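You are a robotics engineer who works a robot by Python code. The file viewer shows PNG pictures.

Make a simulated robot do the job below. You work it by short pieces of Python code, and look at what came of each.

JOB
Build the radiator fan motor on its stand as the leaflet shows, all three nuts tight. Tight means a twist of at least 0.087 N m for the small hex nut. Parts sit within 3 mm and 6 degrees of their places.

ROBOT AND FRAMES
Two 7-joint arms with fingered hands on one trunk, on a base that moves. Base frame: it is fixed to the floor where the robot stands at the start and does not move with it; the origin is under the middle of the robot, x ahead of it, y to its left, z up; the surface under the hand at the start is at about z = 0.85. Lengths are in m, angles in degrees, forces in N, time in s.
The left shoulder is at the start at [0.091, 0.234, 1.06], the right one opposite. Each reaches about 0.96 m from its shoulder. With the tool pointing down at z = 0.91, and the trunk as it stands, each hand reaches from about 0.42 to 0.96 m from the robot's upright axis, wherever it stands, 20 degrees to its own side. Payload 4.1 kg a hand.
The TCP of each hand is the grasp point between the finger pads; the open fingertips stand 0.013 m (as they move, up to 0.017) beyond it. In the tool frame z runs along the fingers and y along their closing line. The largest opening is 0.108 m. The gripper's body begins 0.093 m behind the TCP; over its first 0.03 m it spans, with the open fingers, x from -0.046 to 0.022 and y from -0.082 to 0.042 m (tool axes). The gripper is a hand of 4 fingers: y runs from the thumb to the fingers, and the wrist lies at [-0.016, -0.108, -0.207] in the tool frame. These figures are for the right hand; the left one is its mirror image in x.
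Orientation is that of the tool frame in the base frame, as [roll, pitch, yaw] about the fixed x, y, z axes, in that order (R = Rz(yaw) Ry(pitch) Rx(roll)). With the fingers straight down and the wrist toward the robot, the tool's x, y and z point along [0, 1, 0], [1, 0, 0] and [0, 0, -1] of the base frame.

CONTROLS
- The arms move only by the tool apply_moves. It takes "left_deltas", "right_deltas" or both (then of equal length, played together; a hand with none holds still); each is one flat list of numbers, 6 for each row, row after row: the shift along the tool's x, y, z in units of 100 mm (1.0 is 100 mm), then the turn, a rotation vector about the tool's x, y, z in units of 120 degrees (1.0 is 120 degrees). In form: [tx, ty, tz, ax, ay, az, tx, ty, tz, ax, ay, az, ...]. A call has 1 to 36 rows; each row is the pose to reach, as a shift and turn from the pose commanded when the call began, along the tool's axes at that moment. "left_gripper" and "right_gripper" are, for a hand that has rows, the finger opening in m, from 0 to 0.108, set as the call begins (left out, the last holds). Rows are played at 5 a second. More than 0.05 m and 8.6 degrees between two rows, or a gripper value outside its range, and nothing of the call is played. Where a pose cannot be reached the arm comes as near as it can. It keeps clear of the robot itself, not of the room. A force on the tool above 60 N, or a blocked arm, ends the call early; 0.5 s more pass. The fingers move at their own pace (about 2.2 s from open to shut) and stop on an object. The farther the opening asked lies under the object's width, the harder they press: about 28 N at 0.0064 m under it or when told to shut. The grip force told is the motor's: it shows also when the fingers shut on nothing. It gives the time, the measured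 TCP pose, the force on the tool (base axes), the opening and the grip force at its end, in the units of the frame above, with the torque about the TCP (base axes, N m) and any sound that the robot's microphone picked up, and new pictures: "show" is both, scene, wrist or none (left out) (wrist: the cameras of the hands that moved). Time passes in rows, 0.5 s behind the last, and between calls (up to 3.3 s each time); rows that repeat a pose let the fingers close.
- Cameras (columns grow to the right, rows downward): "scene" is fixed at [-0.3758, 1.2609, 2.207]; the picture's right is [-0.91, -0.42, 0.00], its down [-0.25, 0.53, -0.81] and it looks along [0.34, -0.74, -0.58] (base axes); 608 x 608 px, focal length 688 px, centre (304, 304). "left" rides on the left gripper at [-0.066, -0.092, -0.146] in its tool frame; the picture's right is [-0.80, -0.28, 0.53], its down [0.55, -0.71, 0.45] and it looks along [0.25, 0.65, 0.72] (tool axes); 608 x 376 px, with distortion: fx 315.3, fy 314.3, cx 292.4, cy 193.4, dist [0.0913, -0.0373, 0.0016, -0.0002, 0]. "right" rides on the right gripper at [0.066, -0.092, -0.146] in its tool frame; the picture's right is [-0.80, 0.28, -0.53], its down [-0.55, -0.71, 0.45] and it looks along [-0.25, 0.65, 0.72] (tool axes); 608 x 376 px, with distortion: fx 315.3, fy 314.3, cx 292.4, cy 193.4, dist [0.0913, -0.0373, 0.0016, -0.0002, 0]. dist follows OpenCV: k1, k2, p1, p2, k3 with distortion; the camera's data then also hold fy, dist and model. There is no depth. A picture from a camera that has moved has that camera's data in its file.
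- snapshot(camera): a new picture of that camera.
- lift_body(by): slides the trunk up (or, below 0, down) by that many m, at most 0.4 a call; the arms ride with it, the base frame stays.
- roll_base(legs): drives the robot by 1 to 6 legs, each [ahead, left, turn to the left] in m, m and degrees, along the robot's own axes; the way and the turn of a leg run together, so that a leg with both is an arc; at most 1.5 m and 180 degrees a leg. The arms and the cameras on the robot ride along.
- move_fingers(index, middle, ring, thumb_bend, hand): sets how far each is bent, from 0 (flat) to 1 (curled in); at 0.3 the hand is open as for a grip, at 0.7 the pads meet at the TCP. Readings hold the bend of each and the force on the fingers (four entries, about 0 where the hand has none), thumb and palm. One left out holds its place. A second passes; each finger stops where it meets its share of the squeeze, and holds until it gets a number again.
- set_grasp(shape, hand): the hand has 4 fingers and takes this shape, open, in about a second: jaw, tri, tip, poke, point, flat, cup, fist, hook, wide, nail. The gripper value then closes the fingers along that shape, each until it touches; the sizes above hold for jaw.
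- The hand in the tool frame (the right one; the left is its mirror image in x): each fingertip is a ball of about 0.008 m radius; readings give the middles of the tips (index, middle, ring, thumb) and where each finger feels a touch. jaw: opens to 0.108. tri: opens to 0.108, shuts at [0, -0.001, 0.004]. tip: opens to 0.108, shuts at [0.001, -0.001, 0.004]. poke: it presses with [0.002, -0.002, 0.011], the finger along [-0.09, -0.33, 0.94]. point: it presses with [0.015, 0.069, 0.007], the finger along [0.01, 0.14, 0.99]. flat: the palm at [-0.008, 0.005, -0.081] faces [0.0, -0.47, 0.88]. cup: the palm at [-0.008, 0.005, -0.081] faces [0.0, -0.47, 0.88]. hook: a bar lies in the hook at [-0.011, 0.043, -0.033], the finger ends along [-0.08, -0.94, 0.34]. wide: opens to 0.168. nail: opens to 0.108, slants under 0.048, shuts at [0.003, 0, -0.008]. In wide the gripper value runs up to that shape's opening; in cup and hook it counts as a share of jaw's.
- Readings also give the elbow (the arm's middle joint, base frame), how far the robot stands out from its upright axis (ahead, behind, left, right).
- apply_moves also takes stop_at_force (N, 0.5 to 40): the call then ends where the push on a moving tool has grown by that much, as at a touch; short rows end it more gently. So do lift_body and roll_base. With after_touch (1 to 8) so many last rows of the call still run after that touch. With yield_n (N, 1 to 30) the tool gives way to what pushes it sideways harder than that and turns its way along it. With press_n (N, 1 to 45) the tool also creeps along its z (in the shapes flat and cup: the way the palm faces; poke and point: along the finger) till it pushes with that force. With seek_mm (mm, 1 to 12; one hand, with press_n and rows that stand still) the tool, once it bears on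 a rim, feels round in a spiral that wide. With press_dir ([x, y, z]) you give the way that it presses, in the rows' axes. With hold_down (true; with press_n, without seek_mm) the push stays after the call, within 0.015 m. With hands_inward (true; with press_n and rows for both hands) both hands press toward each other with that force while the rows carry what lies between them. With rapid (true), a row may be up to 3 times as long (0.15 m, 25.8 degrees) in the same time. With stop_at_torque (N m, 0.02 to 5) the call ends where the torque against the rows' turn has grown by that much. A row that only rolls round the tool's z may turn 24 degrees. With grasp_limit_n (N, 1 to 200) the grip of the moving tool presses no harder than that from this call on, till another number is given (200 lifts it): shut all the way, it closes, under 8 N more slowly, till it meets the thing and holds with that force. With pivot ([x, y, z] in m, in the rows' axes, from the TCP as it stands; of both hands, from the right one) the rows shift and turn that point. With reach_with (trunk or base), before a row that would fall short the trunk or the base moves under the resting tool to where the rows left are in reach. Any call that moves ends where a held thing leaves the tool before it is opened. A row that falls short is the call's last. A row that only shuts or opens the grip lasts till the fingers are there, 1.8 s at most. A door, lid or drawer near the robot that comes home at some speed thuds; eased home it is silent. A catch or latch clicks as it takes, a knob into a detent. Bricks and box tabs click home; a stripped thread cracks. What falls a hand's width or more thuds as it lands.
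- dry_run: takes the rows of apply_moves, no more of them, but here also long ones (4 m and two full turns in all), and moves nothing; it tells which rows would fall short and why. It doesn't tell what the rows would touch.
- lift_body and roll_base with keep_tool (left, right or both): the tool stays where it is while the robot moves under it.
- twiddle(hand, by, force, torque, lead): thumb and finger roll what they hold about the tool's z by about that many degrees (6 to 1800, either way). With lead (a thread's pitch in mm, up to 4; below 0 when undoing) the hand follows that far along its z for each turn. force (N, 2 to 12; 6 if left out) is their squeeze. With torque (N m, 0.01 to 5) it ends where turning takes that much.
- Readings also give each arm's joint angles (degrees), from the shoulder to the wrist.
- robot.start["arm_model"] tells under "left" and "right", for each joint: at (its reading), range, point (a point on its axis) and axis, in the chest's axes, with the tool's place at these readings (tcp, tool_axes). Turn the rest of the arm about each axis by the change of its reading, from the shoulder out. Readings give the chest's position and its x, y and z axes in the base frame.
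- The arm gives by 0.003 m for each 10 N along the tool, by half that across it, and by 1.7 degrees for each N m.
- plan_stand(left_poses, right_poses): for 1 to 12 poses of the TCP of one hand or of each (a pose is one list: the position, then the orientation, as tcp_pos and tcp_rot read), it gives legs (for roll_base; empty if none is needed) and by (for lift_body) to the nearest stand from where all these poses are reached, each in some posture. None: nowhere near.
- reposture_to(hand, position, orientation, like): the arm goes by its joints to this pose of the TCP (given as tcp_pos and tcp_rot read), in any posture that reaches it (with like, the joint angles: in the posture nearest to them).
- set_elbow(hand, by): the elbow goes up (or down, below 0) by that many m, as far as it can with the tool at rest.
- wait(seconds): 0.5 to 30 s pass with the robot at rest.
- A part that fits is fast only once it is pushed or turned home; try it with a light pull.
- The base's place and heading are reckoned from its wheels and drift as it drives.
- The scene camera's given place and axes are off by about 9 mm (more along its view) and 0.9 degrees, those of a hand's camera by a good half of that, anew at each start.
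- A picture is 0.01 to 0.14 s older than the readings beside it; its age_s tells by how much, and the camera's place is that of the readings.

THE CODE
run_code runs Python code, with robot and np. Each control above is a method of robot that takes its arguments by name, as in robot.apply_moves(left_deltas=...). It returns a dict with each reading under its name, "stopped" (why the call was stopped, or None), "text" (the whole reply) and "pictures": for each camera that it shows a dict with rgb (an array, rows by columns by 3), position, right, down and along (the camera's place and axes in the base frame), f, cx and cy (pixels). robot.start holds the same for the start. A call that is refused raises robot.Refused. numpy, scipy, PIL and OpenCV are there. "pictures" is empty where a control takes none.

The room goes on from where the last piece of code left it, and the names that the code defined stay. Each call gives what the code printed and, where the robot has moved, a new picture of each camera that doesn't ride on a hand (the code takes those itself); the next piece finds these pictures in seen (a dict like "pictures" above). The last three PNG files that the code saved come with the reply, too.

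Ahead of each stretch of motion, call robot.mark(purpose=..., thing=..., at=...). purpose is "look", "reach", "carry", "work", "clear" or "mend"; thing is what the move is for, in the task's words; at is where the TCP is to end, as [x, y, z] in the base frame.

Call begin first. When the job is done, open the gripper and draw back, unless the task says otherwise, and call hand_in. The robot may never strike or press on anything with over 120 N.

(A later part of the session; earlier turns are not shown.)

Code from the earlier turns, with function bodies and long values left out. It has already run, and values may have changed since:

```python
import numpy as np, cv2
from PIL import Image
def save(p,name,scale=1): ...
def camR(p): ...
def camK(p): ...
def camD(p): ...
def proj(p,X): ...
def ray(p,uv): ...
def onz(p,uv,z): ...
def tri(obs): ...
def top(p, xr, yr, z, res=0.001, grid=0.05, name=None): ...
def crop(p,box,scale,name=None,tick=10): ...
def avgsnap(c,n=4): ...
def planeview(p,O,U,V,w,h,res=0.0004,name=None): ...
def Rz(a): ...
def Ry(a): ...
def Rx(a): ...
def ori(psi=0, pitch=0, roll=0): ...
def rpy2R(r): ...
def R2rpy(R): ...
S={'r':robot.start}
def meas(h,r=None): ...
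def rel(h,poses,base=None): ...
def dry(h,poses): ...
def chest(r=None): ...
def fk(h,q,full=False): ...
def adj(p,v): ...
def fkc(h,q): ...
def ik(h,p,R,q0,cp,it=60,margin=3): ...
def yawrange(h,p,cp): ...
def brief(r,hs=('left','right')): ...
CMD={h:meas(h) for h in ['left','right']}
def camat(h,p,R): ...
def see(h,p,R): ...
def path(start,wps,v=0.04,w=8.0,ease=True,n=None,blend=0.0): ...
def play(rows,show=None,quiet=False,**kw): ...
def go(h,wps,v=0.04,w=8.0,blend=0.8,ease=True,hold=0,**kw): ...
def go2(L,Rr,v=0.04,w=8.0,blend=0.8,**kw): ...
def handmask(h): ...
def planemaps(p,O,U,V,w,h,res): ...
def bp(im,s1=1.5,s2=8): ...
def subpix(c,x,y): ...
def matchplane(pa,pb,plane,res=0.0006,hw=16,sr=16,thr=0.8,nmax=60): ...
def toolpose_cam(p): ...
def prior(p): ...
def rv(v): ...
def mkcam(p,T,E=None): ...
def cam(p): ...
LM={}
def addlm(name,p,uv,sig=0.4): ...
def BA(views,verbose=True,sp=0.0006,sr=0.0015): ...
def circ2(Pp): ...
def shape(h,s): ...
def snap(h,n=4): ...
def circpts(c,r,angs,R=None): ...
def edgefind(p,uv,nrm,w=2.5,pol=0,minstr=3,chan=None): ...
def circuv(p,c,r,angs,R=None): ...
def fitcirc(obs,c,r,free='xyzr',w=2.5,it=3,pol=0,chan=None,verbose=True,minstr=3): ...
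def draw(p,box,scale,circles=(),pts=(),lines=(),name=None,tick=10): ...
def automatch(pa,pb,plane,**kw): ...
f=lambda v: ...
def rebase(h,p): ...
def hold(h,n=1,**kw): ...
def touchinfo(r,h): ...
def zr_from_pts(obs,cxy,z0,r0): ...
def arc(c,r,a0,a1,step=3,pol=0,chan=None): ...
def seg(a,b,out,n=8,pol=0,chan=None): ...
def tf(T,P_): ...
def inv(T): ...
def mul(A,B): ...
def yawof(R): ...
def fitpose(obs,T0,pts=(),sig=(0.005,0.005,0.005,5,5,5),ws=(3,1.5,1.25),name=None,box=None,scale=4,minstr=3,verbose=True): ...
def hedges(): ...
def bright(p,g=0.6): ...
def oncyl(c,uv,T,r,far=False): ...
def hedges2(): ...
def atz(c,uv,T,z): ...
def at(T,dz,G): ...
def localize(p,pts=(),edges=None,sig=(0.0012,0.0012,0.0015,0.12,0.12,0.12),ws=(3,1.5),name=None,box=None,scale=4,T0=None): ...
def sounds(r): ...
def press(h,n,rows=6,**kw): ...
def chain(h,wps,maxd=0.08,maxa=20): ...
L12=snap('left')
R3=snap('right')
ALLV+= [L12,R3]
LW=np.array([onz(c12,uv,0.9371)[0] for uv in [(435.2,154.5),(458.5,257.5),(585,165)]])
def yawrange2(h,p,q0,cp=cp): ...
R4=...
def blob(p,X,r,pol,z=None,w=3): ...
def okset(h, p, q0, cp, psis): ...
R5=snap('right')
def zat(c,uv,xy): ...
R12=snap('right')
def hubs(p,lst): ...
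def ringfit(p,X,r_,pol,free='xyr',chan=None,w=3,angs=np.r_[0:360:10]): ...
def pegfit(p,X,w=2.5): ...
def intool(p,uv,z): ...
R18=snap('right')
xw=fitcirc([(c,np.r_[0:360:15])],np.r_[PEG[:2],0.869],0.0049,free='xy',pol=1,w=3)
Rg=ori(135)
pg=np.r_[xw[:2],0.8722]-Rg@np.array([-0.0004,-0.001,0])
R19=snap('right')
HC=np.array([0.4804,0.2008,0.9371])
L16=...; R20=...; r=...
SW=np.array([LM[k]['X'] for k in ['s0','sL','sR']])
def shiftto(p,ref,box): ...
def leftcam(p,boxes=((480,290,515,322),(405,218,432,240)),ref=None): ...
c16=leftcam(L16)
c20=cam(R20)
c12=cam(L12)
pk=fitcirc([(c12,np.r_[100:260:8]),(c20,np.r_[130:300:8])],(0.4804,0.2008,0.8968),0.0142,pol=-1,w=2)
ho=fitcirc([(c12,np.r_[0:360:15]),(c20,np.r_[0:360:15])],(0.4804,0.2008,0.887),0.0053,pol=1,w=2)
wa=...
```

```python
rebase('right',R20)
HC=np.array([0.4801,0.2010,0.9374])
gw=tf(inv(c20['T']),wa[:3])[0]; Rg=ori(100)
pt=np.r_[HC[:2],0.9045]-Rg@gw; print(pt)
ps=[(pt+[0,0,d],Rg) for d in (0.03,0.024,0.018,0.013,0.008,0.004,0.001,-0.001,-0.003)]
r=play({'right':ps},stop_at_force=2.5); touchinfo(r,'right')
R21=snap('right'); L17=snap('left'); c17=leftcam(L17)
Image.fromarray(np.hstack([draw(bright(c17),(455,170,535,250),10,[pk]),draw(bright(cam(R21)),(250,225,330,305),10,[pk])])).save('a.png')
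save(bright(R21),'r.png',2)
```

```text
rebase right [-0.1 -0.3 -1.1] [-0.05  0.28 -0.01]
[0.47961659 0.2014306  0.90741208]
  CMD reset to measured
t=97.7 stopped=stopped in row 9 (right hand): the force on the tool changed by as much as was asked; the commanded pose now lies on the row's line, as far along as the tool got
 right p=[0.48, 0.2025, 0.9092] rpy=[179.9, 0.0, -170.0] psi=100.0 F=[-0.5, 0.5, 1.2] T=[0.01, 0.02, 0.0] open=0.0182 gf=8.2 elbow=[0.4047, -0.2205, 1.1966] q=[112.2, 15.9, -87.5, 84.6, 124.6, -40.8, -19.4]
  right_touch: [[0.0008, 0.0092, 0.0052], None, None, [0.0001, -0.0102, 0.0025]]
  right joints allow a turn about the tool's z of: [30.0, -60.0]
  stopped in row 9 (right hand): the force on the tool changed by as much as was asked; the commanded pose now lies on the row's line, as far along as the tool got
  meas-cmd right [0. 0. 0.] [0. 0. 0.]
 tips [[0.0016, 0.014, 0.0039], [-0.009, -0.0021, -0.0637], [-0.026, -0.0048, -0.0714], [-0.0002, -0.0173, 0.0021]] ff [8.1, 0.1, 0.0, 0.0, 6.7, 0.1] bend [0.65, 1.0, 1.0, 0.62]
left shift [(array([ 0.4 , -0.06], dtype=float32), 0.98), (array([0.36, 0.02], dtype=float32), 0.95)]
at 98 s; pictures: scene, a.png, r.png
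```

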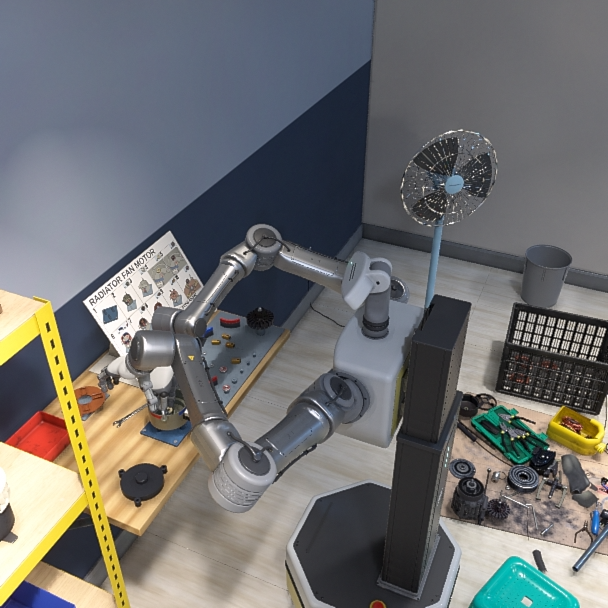

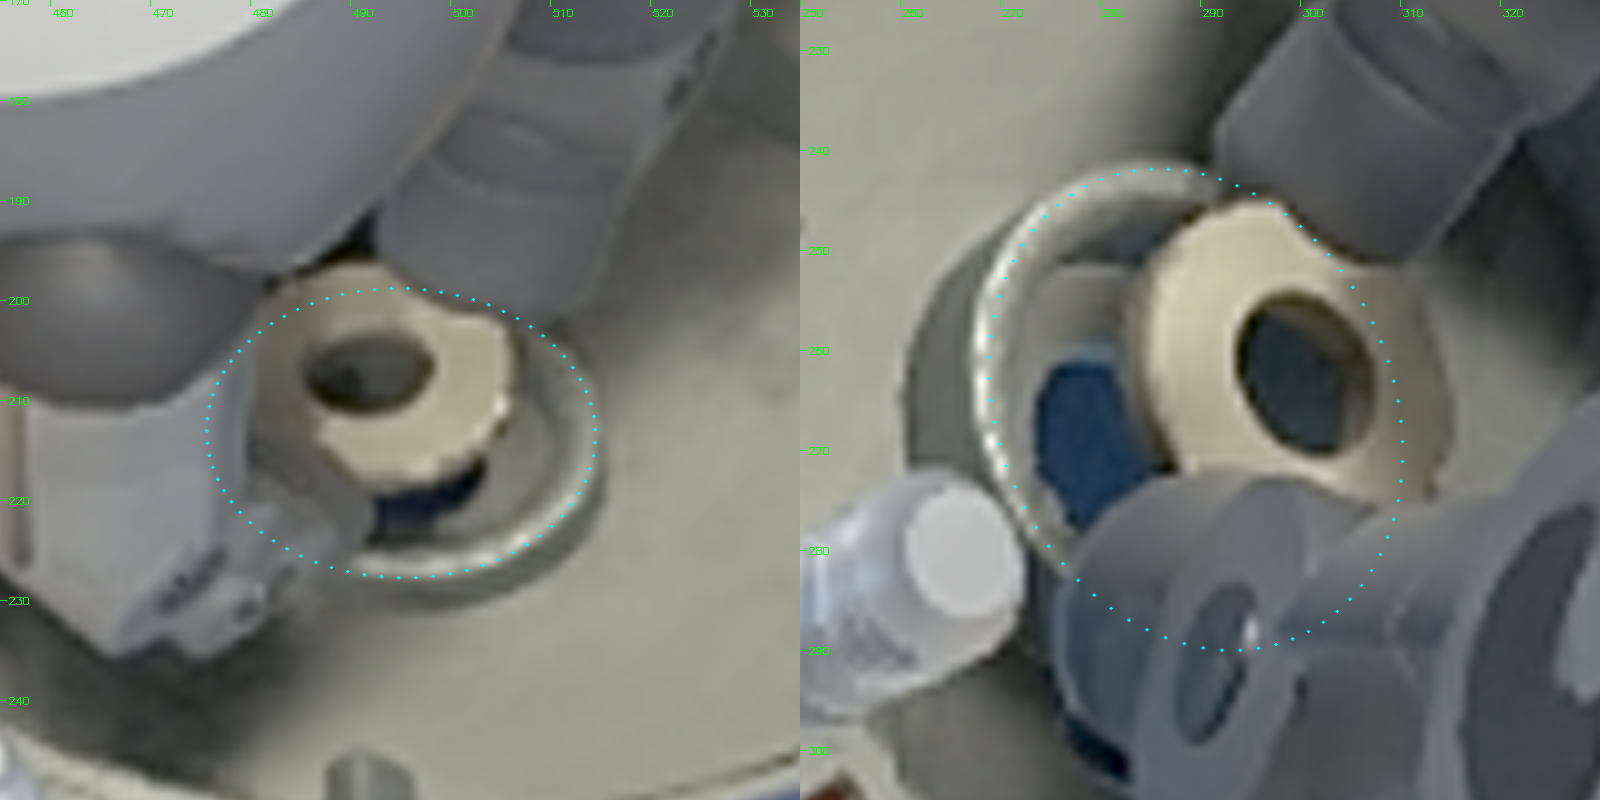

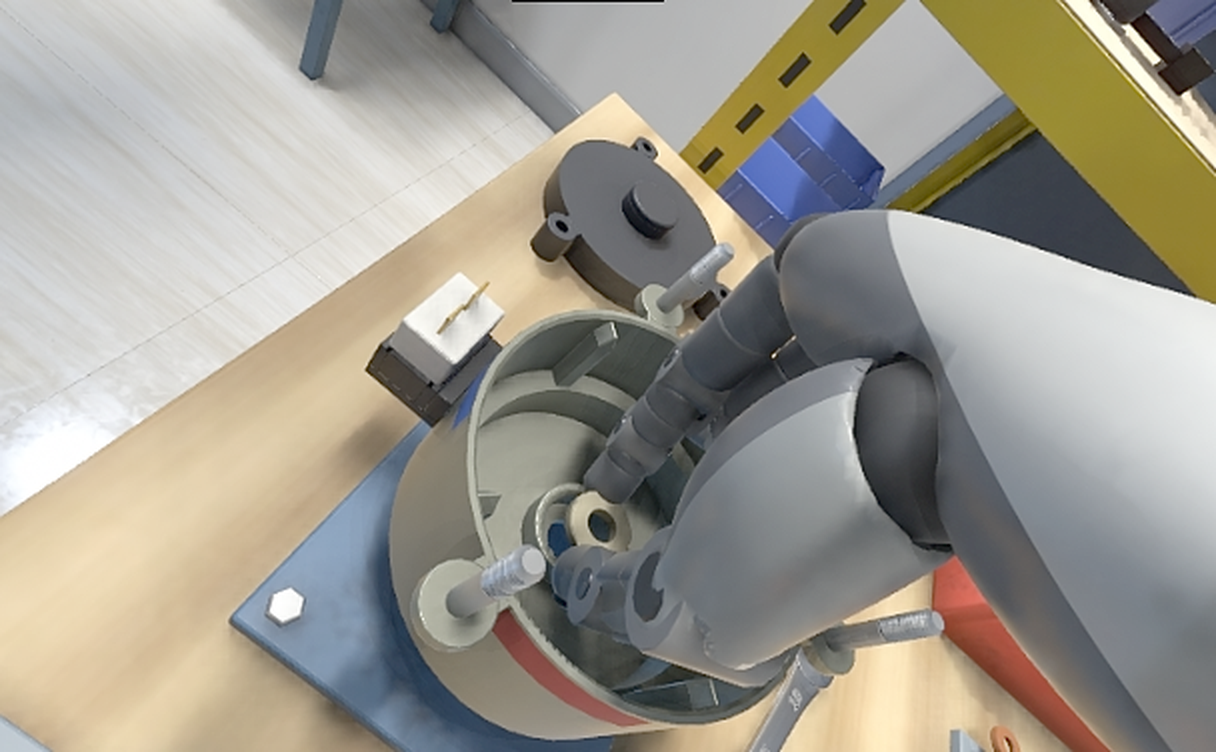

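```python
c21=localize(R21,[('sL',(363,124.5)),('sR',(266.2,279.8)),('bFR',(143,302.7)),('s0',(467.5,311.7))],edges=[arc(pk[:3],0.0145,130,290,6,-1)],ws=(2.5,1.25))
print('from right', tf(c21['T'],gw), 'left ray', onz(c17,(491.9,206.0),tf(c21['T'],gw)[0,2]))
wa2=fitcirc([(c17,np.r_[120:280:10]),(c21,np.r_[0:360:10])],tf(c21['T'],gw)[0],0.0049,free='xyz',pol=1,w=1.5)
Image.fromarray(np.hstack([draw(bright(c17),(455,170,535,250),10,[pk,wa2]),draw(bright(c21),(250,225,330,305),10,[pk,wa2])])).save('a.png')
```

```text
localize d [0.8 0.4 0.1] [0.04 0.04 0.02] res [[1.5, -1.3], [-0.0, 0.1], [-0.3, -0.4], [-0.2, -0.6]]
from right [[0.48222561 0.20147936 0.9061477 ]] left ray [[0.48261548 0.20005816 0.9061477 ]]
circle [0.4821 0.2009 0.9068 0.0049] n [16, 36] med 0.06
at 98 s; pictures: a.png
```

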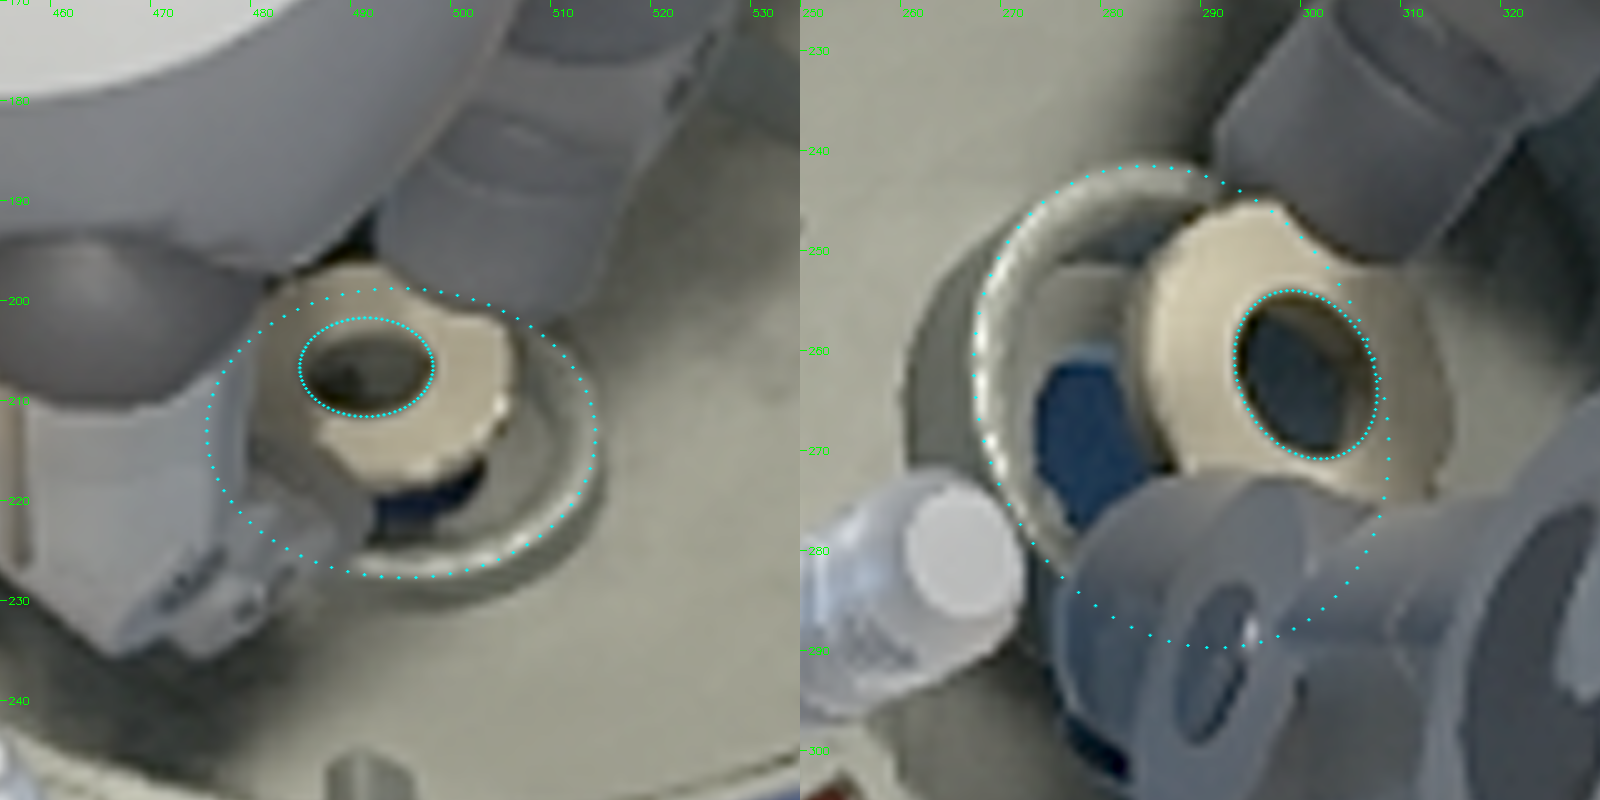

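```python
def fkp(h,r=None): return fk(h,(r or S['r'])[h+'_joint angles'])[0]
def nudge(h,d,n=2,rot=None,**kw):
    p0,Rc=CMD[h]; a=fkp(h); R1=Rc if rot is None else rot@Rc
    r=play({h:[(p0+np.array(d),R1)]*n},quiet=True,**kw); print('nudge',np.round(np.array(d)*1000,1),'fk moved',((fkp(h)-a)*1000).round(1),'F',r[h+'_force'],r.get(h+'_mean force'),r['stopped']); sounds(r); return r
print((fkp('right',R21['reading'])-fkp('right',R20['reading'])).round(4),(R21['Tfit'][0]-R20['Tfit'][0]).round(4))
r=nudge('right',(-0.002,0,0.0008),1)
R22=snap('right'); L18=snap('left'); c18=leftcam(L18)
def hedge_w():
    return [arc(pk[:3],0.0145,130,290,6,-1),arc(HC,0.0518,130,225,3,-1),arc(HC,0.0518,-100,-60,3,0),arc(LM['lR']['X'],0.008,150,330,10,0),arc(LM['sR']['X'],0.0022,0,340,20,-1)]
c22=localize(R22,edges=hedge_w(),ws=(4,2,1.25),name='b.png',box=(100,120,480,376),scale=3)
wa2=fitcirc([(c18,np.r_[120:280:10]),(c22,np.r_[0:360:10])],tf(c22['T'],gw)[0],0.0049,free='xyz',pol=1,w=1.5)
Image.fromarray(np.hstack([draw(bright(c18),(455,170,535,250),10,[pk,wa2]),draw(bright(c22),(250,225,330,305),10,[pk,wa2])])).save('a.png')
```

```text
[ 0.0017  0.0005 -0.0334] [ 0.0014  0.0004 -0.0349]
nudge [-2.   0.   0.8] fk moved [-3.2 -0.5  0.4] F [0.3, -0.3, 0.6] None None
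left shift [(array([ 0.25, -0.11], dtype=float32), 0.99), (array([0.18, 0.01], dtype=float32), 0.97)]
localize d [ 0.8 -0.4  0.6] [-0.09  0.09 -0.24] res []
circle [0.4795 0.2002 0.9074 0.0049] n [16, 36] med 0.14
at 98 s; pictures: scene, b.png, a.png
```

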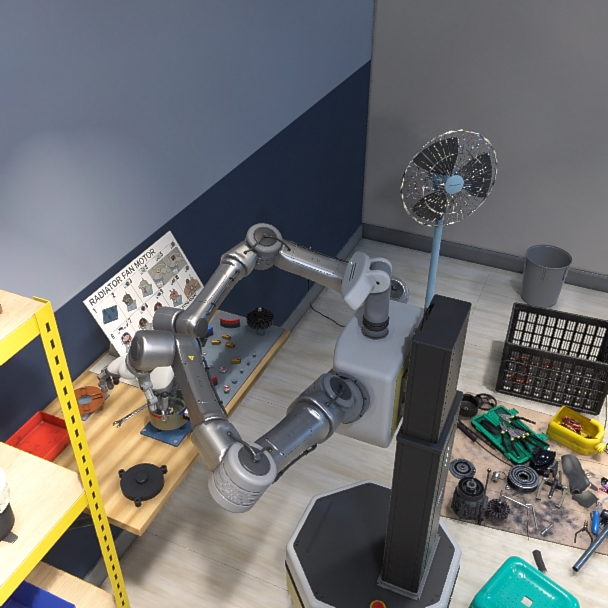

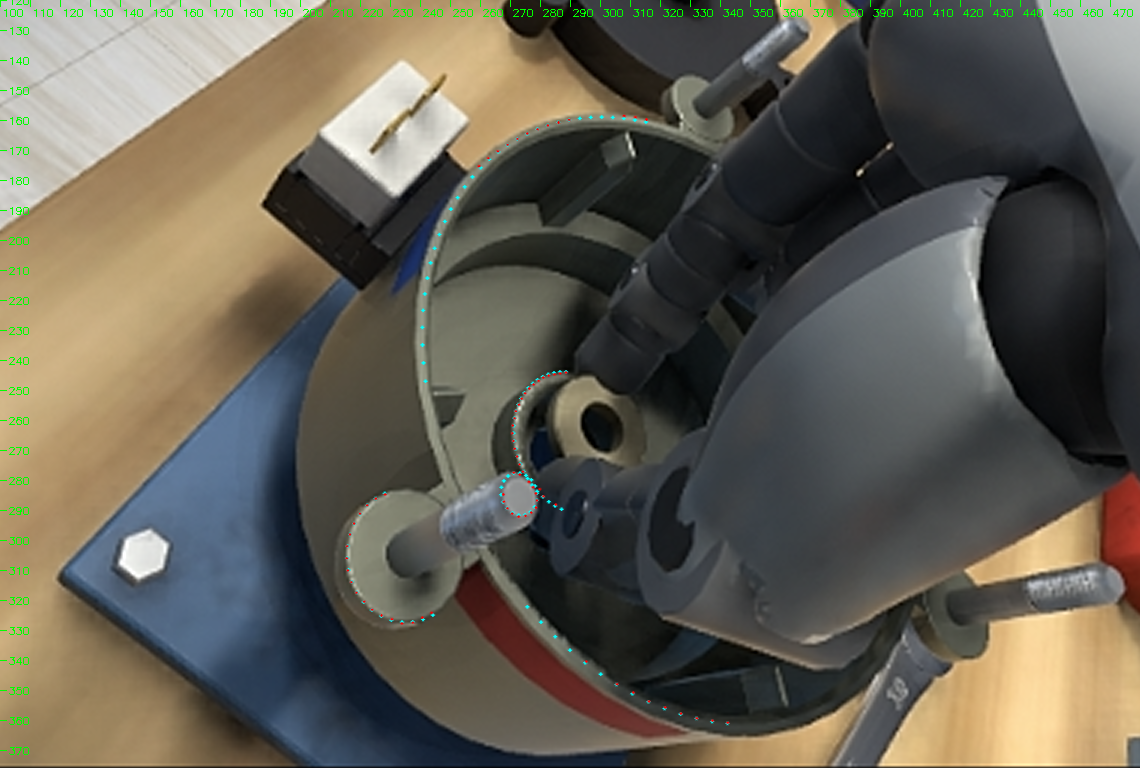

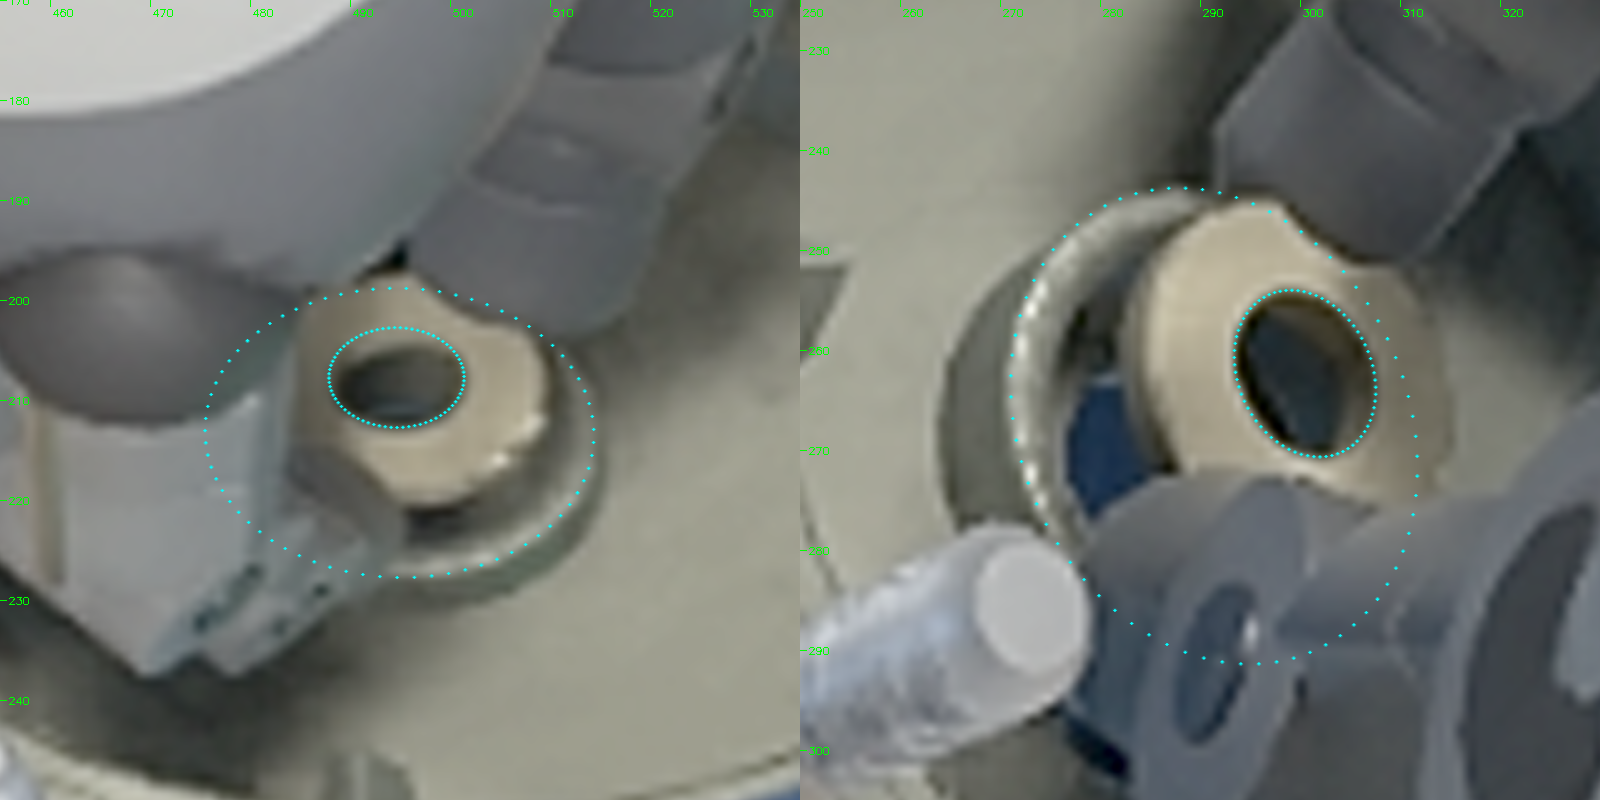

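```python
r=nudge('right',(0.0005,0.0007,-0.0005),1)
robot.mark(purpose='clear',thing='washer',at=CMD['right'][0].tolist())
r=hold('right',1,right_gripper=0.027); touchinfo(r,'right'); sounds(r)
R23=snap('right'); L19=snap('left'); c19=leftcam(L19)
Image.fromarray(np.hstack([draw(bright(c19),(455,170,535,250),10,[pk]),draw(bright(cam(R23)),(250,225,330,305),10,[])])).save('a.png')
```

```text
nudge [ 0.5  0.7 -0.5] fk moved [ 1.5  1.  -0.2] F [-0.3, -0.2, 0.3] None None
t=100.3 stopped=None
 right p=[0.4796, 0.2008, 0.9084] rpy=[180.0, 0.0, -170.0] psi=100.0 F=[0.5, -0.6, 0.1] T=[0.0, 0.01, -0.02] open=0.0281 gf=0.1 elbow=[0.4041, -0.2234, 1.1964] q=[112.3, 15.9, -87.5, 84.9, 124.4, -40.6, -19.0]
  left_mean force: [0.21, 0.25, 0.03]
  right_mean force: [-0.18, -0.06, -0.03]
  right joints allow a turn about the tool's z of: [30.0, -60.0]
  meas-cmd right [ 1.1 -2.4 -1.1] [-0.1  -0.02  0.  ]
 tips [[-0.0002, 0.021, 0.0038], [-0.0087, -0.0034, -0.0564], [-0.027, -0.0071, -0.0623], [-0.0018, -0.0221, 0.0035]] ff [0.0, 0.0, 0.1, 0.0, 0.0, 0.0] bend [0.59, 0.96, 0.97, 0.59]
left shift [(array([ 0.32, -0.12], dtype=float32), 0.98), (array([0.23, 0.05], dtype=float32), 0.95)]
at 100 s; pictures: scene, a.png
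```

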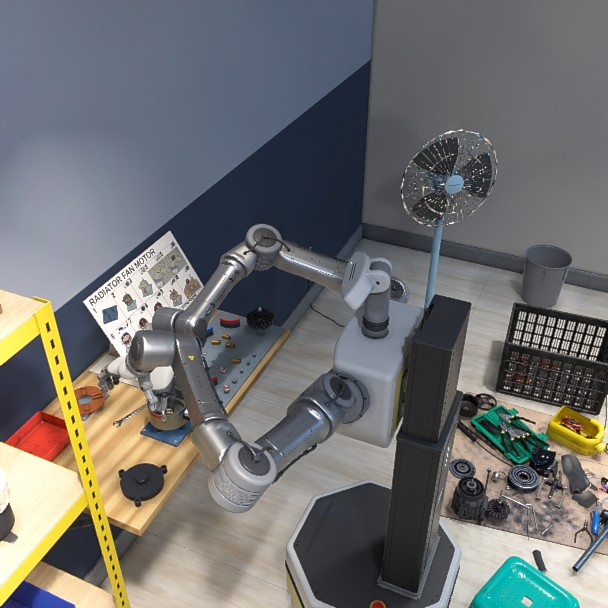

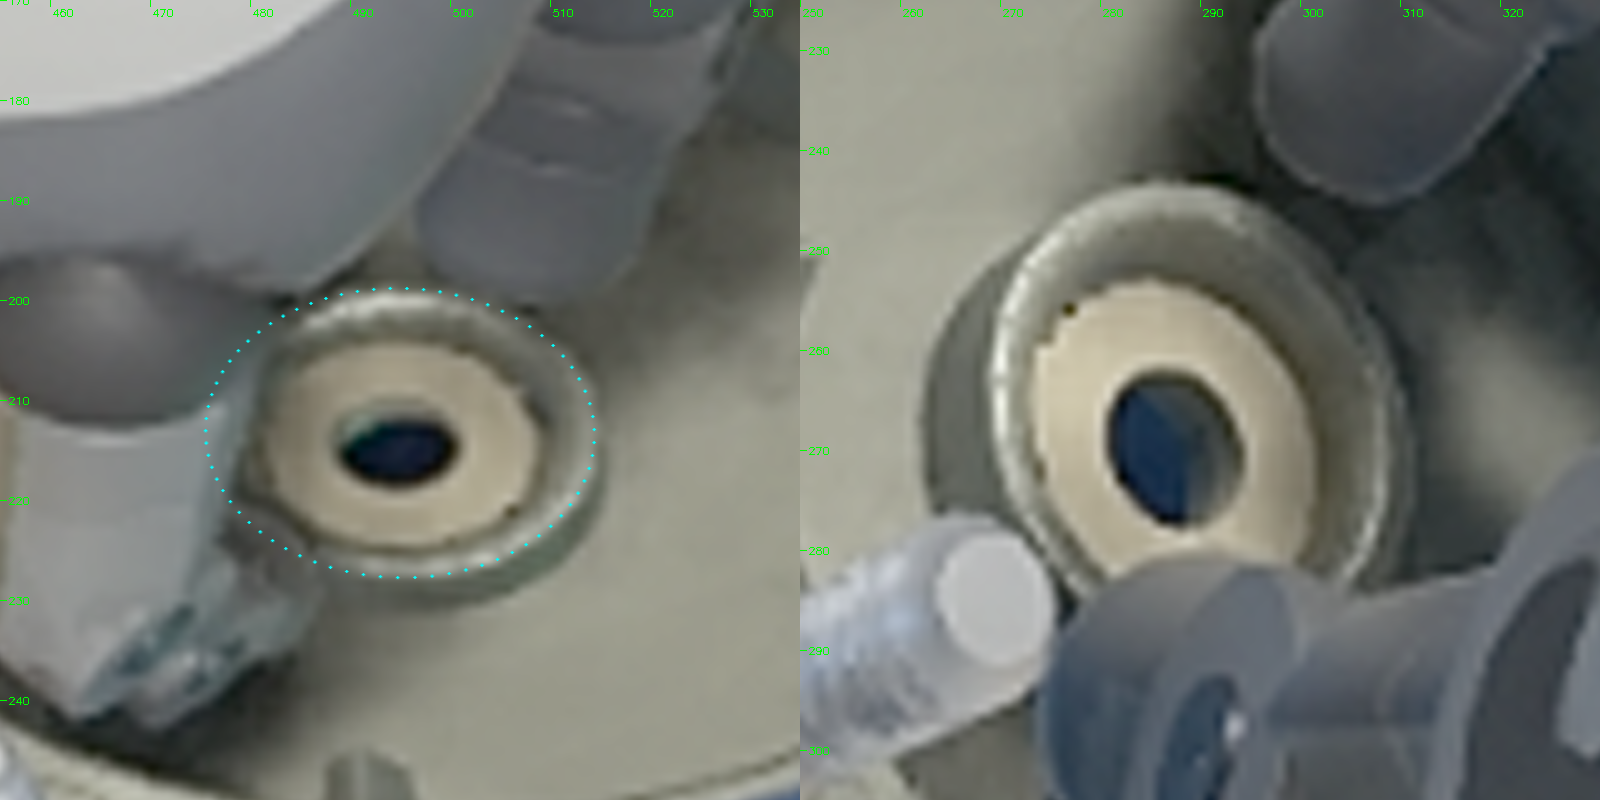

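```python
c12r=cam(R12)
b1=fitcirc([(c12r,np.r_[0:360:12]),(cam(R4),np.r_[0:360:12]),(cam(R3),np.r_[0:360:12])],onz(c12r,(247.5,181.5),0.863)[0],0.0098,chan=(-1,1,1),pol=0,w=2) 
b2=fitcirc([(c12r,np.r_[0:360:12]),(cam(R5),np.r_[0:360:12]),(cam(R3),np.r_[0:360:12])],LM['brg2']['X'],0.0098,chan=(-1,1,1),pol=0,w=2)
CMD['right']=(np.array([0.4798,0.2012,0.9095]),ori(100)); p0,Rc=CMD['right']
Rg=ori(120); pg=np.r_[b1[:2],0.8675]-Rg@np.array([-0.0004,-0.001,0])
robot.mark(purpose='reach',thing='ball bearing',at=pg.tolist())
r=go('right',[(p0+[0,0,0.08],Rc),((0.465,0.12,0.995),ori(105)),(pg+[0,0.01,0.085],Rg),(pg+[0,0,0.022],Rg)],v=0.035,blend=0.8)
R24=snap('right'); c=cam(R24)
b1n=fitcirc([(c,np.r_[0:360:12])],b1[:3],b1[3],free='xy',chan=(-1,1,1),w=3)
draw(bright(c),(240,215,340,315),9,[b1n],name='a.png');
L20=snap('left'); c=leftcam(L20); w_=fitcirc([(c,np.r_[0:360:12])],np.r_[HC[:2],0.891],0.0105,free='xy',chan=(-1,-0.3,1),w=2); draw(bright(c),(465,185,525,245),12,[w_],name='b.png');
```

```text
circle [ 0.4566 -0.0449  0.8631  0.0092] n [30, 30, 30] med 0.09
circle [0.404  0.0305 0.8724 0.0092] n [30, 30, 30] med 0.08
t=103.4 stopped=None
 right p=[0.4556, -0.0438, 0.8917] rpy=[-180.0, 0.1, -150.0] psi=120.0 F=[0.2, -0.7, 1.0] T=[0.0, 0.01, 0.02] open=0.0255 gf=0.1 elbow=[0.3945, -0.4451, 1.1618] q=[97.9, 47.1, -80.6, 112.0, 129.1, -54.1, -46.2]
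  right joints allow a turn about the tool's z of: [30.0, -160.0]
  meas-cmd right [-0.2  0.4  2.2] [ 0.05 -0.09  0.  ]
circle [ 0.4566 -0.0443  0.8631  0.0092] n [22] med 0.15
left shift [(array([0.18, 0.1 ], dtype=float32), 0.99), (array([0.14, 0.02], dtype=float32), 0.99)]
circle [0.4809 0.2005 0.891  0.0105] n [30] med 0.21
at 103 s; pictures: scene, a.png, b.png
```

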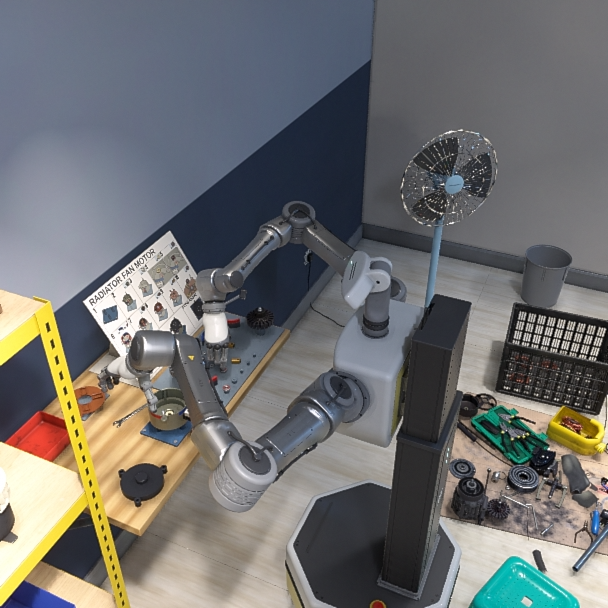

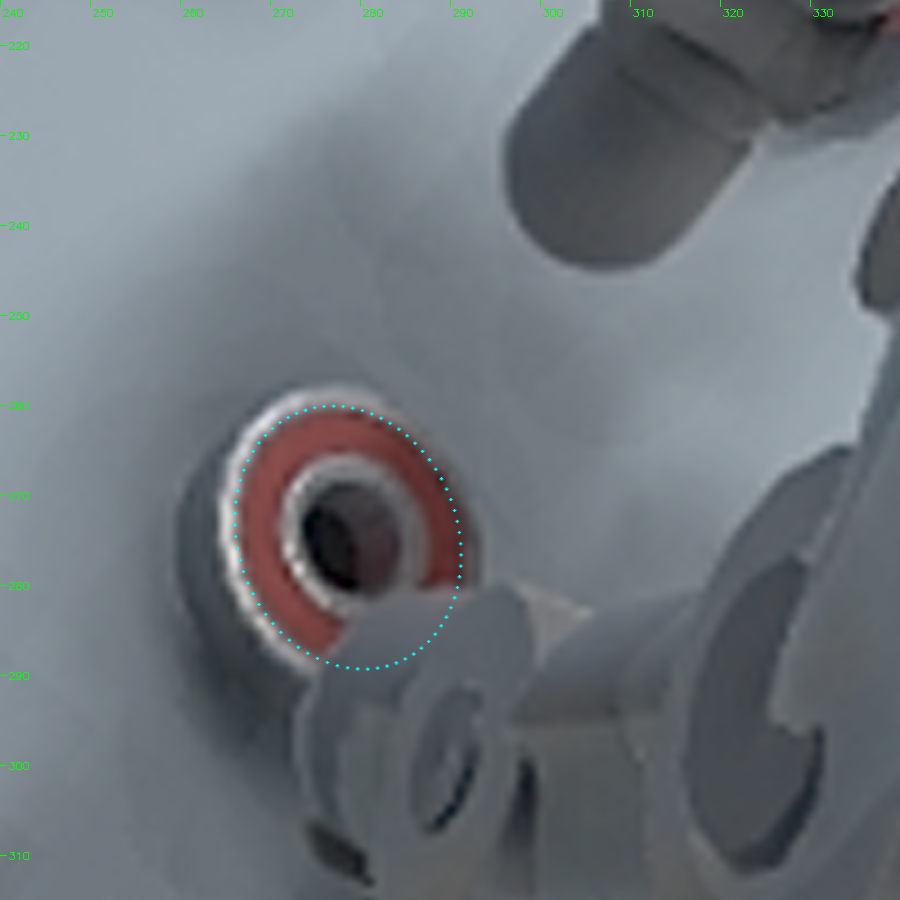

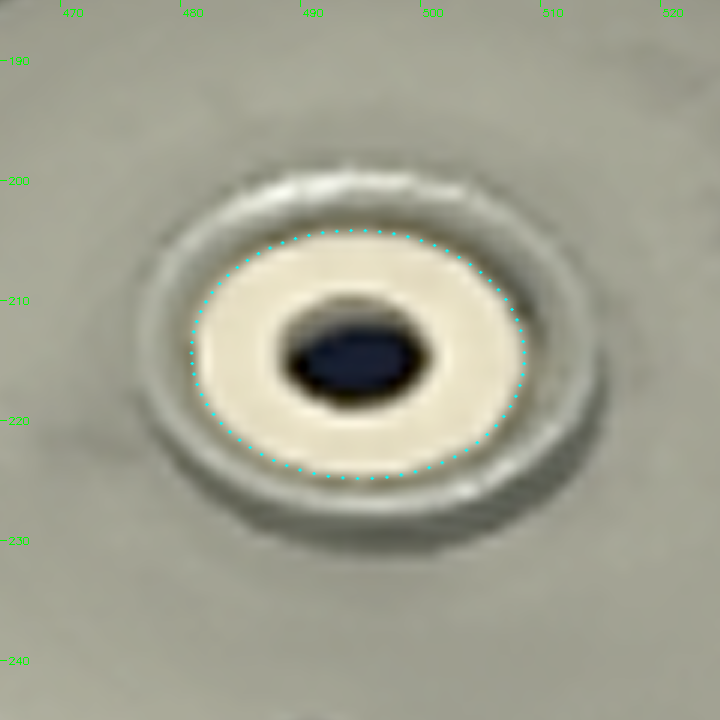

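```python
rebase('right',R24)
Rg=ori(120,3); pg=np.r_[b1n[:2],0.8631]-Rg@np.array([-0.0003,-0.001,0.0045]); print(pg)
ps=[(pg+[0,0,d],Rg) for d in (0.018,0.011,0.005,0.002,0.0005,-0.0005)]
r=play({'right':ps},stop_at_force=2.5,right_gripper=0.034); touchinfo(r,'right')
r=hold('right',1,right_gripper=0.0,grasp_limit_n=8); touchinfo(r,'right')
R25=snap('right'); crop(bright(R25),(260,220,340,300),10,'a.png');
```

```text
rebase right [-0.3 -0.3  2.6] [ 0.07 -0.11 -0.08]
[ 0.45594025 -0.04380332  0.86764617]
  CMD reset to measured
t=105.1 stopped=stopped in row 5 (right hand): the force on the tool changed by as much as was asked; the commanded pose now lies on the row's line, as far along as the tool got
 right p=[0.4556, -0.0431, 0.8714] rpy=[177.4, 0.1, -149.9] psi=120.1 F=[-0.1, 0.3, -0.2] T=[0.0, -0.03, 0.0] open=0.0316 gf=0.1 elbow=[0.3991, -0.4494, 1.1452] q=[94.4, 46.9, -80.0, 111.8, 128.5, -52.7, -48.4]
  right joints allow a turn about the tool's z of: [30.0, -160.0]
  stopped in row 5 (right hand): the force on the tool changed by as much as was asked; the commanded pose now lies on the row's line, as far along as the tool got
  meas-cmd right [0. 0. 0.] [0. 0. 0.]
 tips [[0.0006, 0.0243, 0.0035], [-0.0085, -0.004, -0.0508], [-0.0262, -0.0088, -0.0599], [-0.0016, -0.0256, 0.0033]] ff [0.0, 0.0, 0.0, 0.0, 0.1, 0.0] bend [0.57, 0.93, 0.95, 0.59]
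t=106.6 stopped=None
 right p=[0.4542, -0.044, 0.8721] rpy=[177.4, 0.2, -149.9] psi=120.1 F=[-0.5, 1.5, 3.9] T=[0.0, -0.04, 0.02] open=0.0144 gf=7.6 elbow=[0.3991, -0.4494, 1.1452] q=[94.4, 46.9, -79.9, 111.8, 128.6, -52.8, -48.4]
  left_mean force: [0.24, -0.08, 0.05]
  right_mean force: [0.05, 0.05, 1.22]
  right_touch: [[-0.0014, 0.0105, 0.0112], None, None, [0.0001, -0.0117, 0.0077]]
  right joints allow a turn about the tool's z of: [30.0, -160.0]
  meas-cmd right [-1.4 -0.9  0.7] [ 0.05 -0.09  0.  ]
 tips [[0.0009, 0.01, 0.0032], [-0.0088, -0.0041, -0.0561], [-0.0276, -0.0067, -0.065], [0.0008, -0.0106, 0.002]] ff [2.8, 0.0, 0.0, 0.1, 3.6, 0.1] bend [0.7, 0.96, 0.98, 0.65]
at 107 s; pictures: scene, a.png
```

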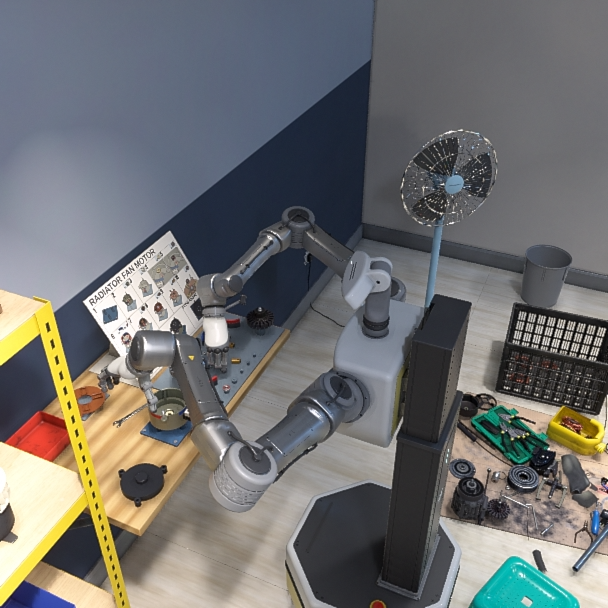

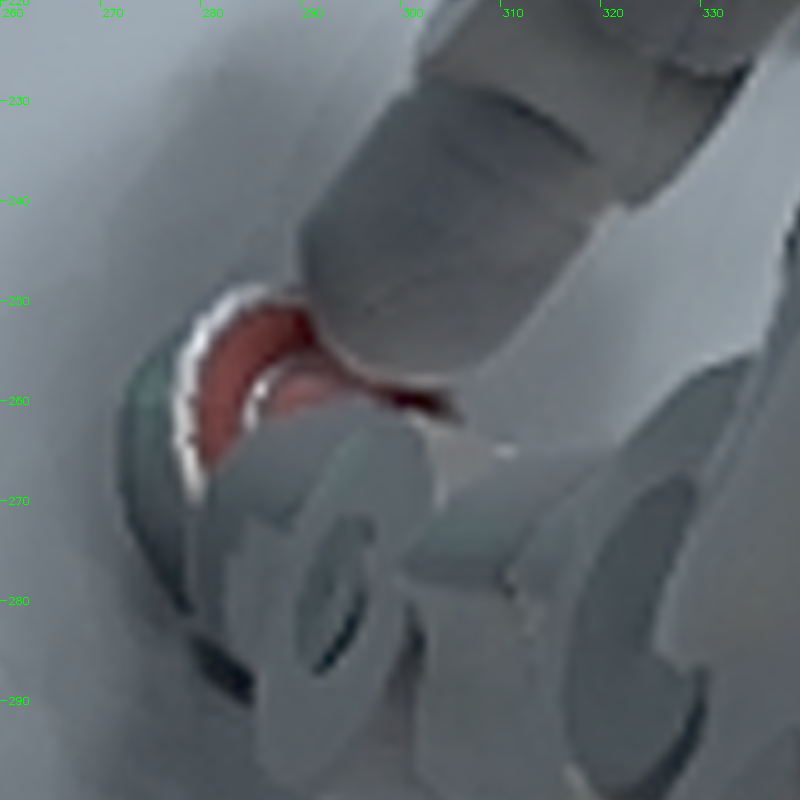

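```python
robot.mark(purpose='mend',thing='ball bearing',at=pg.tolist())
r=hold('right',1,right_gripper=0.034,quiet=True)
r=press('right',2.5,6); touchinfo(r,'right')
R26=snap('right'); c=cam(R26)
b1n=fitcirc([(c,np.r_[150:400:10])],b1[:3],b1[3],free='xy',chan=(-1,1,1),w=3); print(tf(inv(c['T']),b1n[:3]))
draw(bright(c),(260,220,340,300),10,[b1n],name='a.png');
```

```text
CMD reset to measured
t=109.2 stopped=None
 right p=[0.4551, -0.0427, 0.8706] rpy=[177.5, 0.3, -149.9] psi=120.1 F=[0.5, 0.1, 3.9] T=[-0.08, -0.07, 0.02] open=0.0336 gf=0.0 elbow=[0.3991, -0.4494, 1.1452] q=[94.4, 46.8, -80.0, 111.8, 128.3, -52.7, -48.3]
  left_mean force: [-0.12, -0.27, 0.19]
  right_mean force: [0.48, -0.29, 2.65]
  right_touch: [None, None, None, [0.0019, -0.0286, 0.0126]]
  right joints allow a turn about the tool's z of: [30.0, -160.0]
  meas-cmd right [0. 0. 0.] [0. 0. 0.]
 tips [[-0.0006, 0.0262, 0.0028], [-0.0088, -0.0039, -0.0511], [-0.0269, -0.0086, -0.0602], [-0.0021, -0.0254, 0.0048]] ff [0.0, 0.0, 0.0, 0.1, 3.9, 0.0] bend [0.57, 0.93, 0.95, 0.59]
circle [ 0.4552 -0.0433  0.8631  0.0092] n [21] med 0.09
[[ 0.00090918 -0.0002746   0.0079796 ]]
at 109 s; pictures: scene, a.png
```

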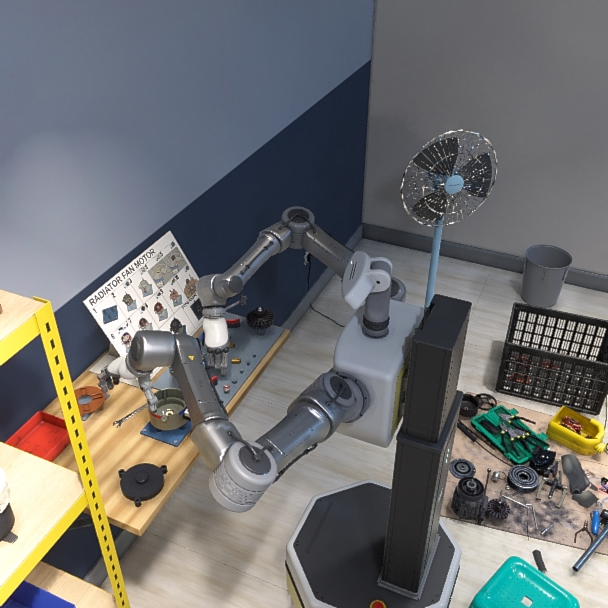

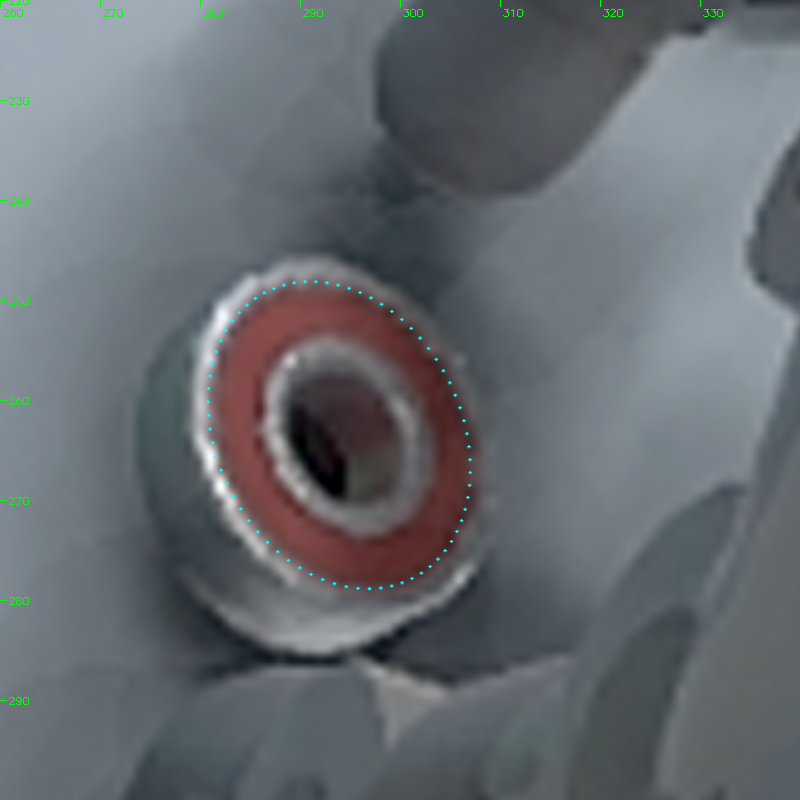

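```python
CMD['right']=(c['T'][0]-[0,0,0.0015],c['T'][1])
Rg=ori(120,-1); pg=np.r_[b1n[:2],0.8631]-Rg@np.array([-0.0003,-0.0005,0.0045]); print(pg)
r=play({'right':[(pg+[0,0,0.0015],Rg)]*3},right_gripper=0.028,quiet=True)
r=press('right',3,5); touchinfo(r,'right')
r=press('right',3,6,right_gripper=0.0,grasp_limit_n=8); touchinfo(r,'right')
R27=snap('right'); crop(bright(R27),(260,220,340,300),10,'a.png');
```

```text
[ 0.45460181 -0.04296493  0.86759059]
  CMD reset to measured
t=111.6 stopped=None
 right p=[0.4548, -0.0436, 0.8691] rpy=[-179.9, -0.1, -149.9] psi=120.1 F=[-1.5, -0.5, 1.5] T=[0.02, 0.05, -0.01] open=0.0288 gf=0.1 elbow=[0.4019, -0.4423, 1.1482] q=[95.9, 46.1, -81.3, 112.3, 126.7, -53.2, -46.0]
  left_mean force: [0.02, -0.09, -0.03]
  right_mean force: [0.25, 0.19, 2.91]
  right_touch: [[0.0024, 0.0222, 0.0126], None, None, None]
  right joints allow a turn about the tool's z of: [30.0, -160.0]
  meas-cmd right [0. 0. 0.] [0. 0. 0.]
 tips [[0.0006, 0.0225, 0.0036], [-0.009, -0.0042, -0.0507], [-0.0271, -0.0079, -0.0605], [-0.001, -0.022, 0.0026]] ff [2.6, 0.1, 0.1, 0.1, 0.0, 0.0] bend [0.59, 0.93, 0.95, 0.6]
  CMD reset to measured
t=114.1 stopped=None
 right p=[0.4531, -0.0437, 0.8718] rpy=[-179.3, -0.4, -149.9] psi=120.1 F=[0.3, 0.9, 3.3] T=[0.01, 0.0, -0.05] open=0.0096 gf=8.0 elbow=[0.4025, -0.4422, 1.1509] q=[96.3, 46.0, -81.2, 112.3, 126.7, -53.6, -45.5]
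  left_mean force: [-0.04, 0.08, 0.24]
  right_mean force: [-0.29, 1.05, 4.87]
  right_touch: [[-0.0014, 0.0081, 0.0101], None, None, [-0.0021, -0.0135, 0.0108]]
  right joints allow a turn about the tool's z of: [30.0, -160.0]
  meas-cmd right [0. 0. 0.] [0. 0. 0.]
 tips [[0.0015, 0.0084, 0.003], [-0.0089, -0.0029, -0.0616], [-0.0267, -0.005, -0.0699], [0.0008, -0.0107, 0.0014]] ff [7.0, 0.1, 0.0, 0.0, 4.8, 0.0] bend [0.7, 0.99, 1.0, 0.66]
at 114 s; pictures: scene, a.png
```

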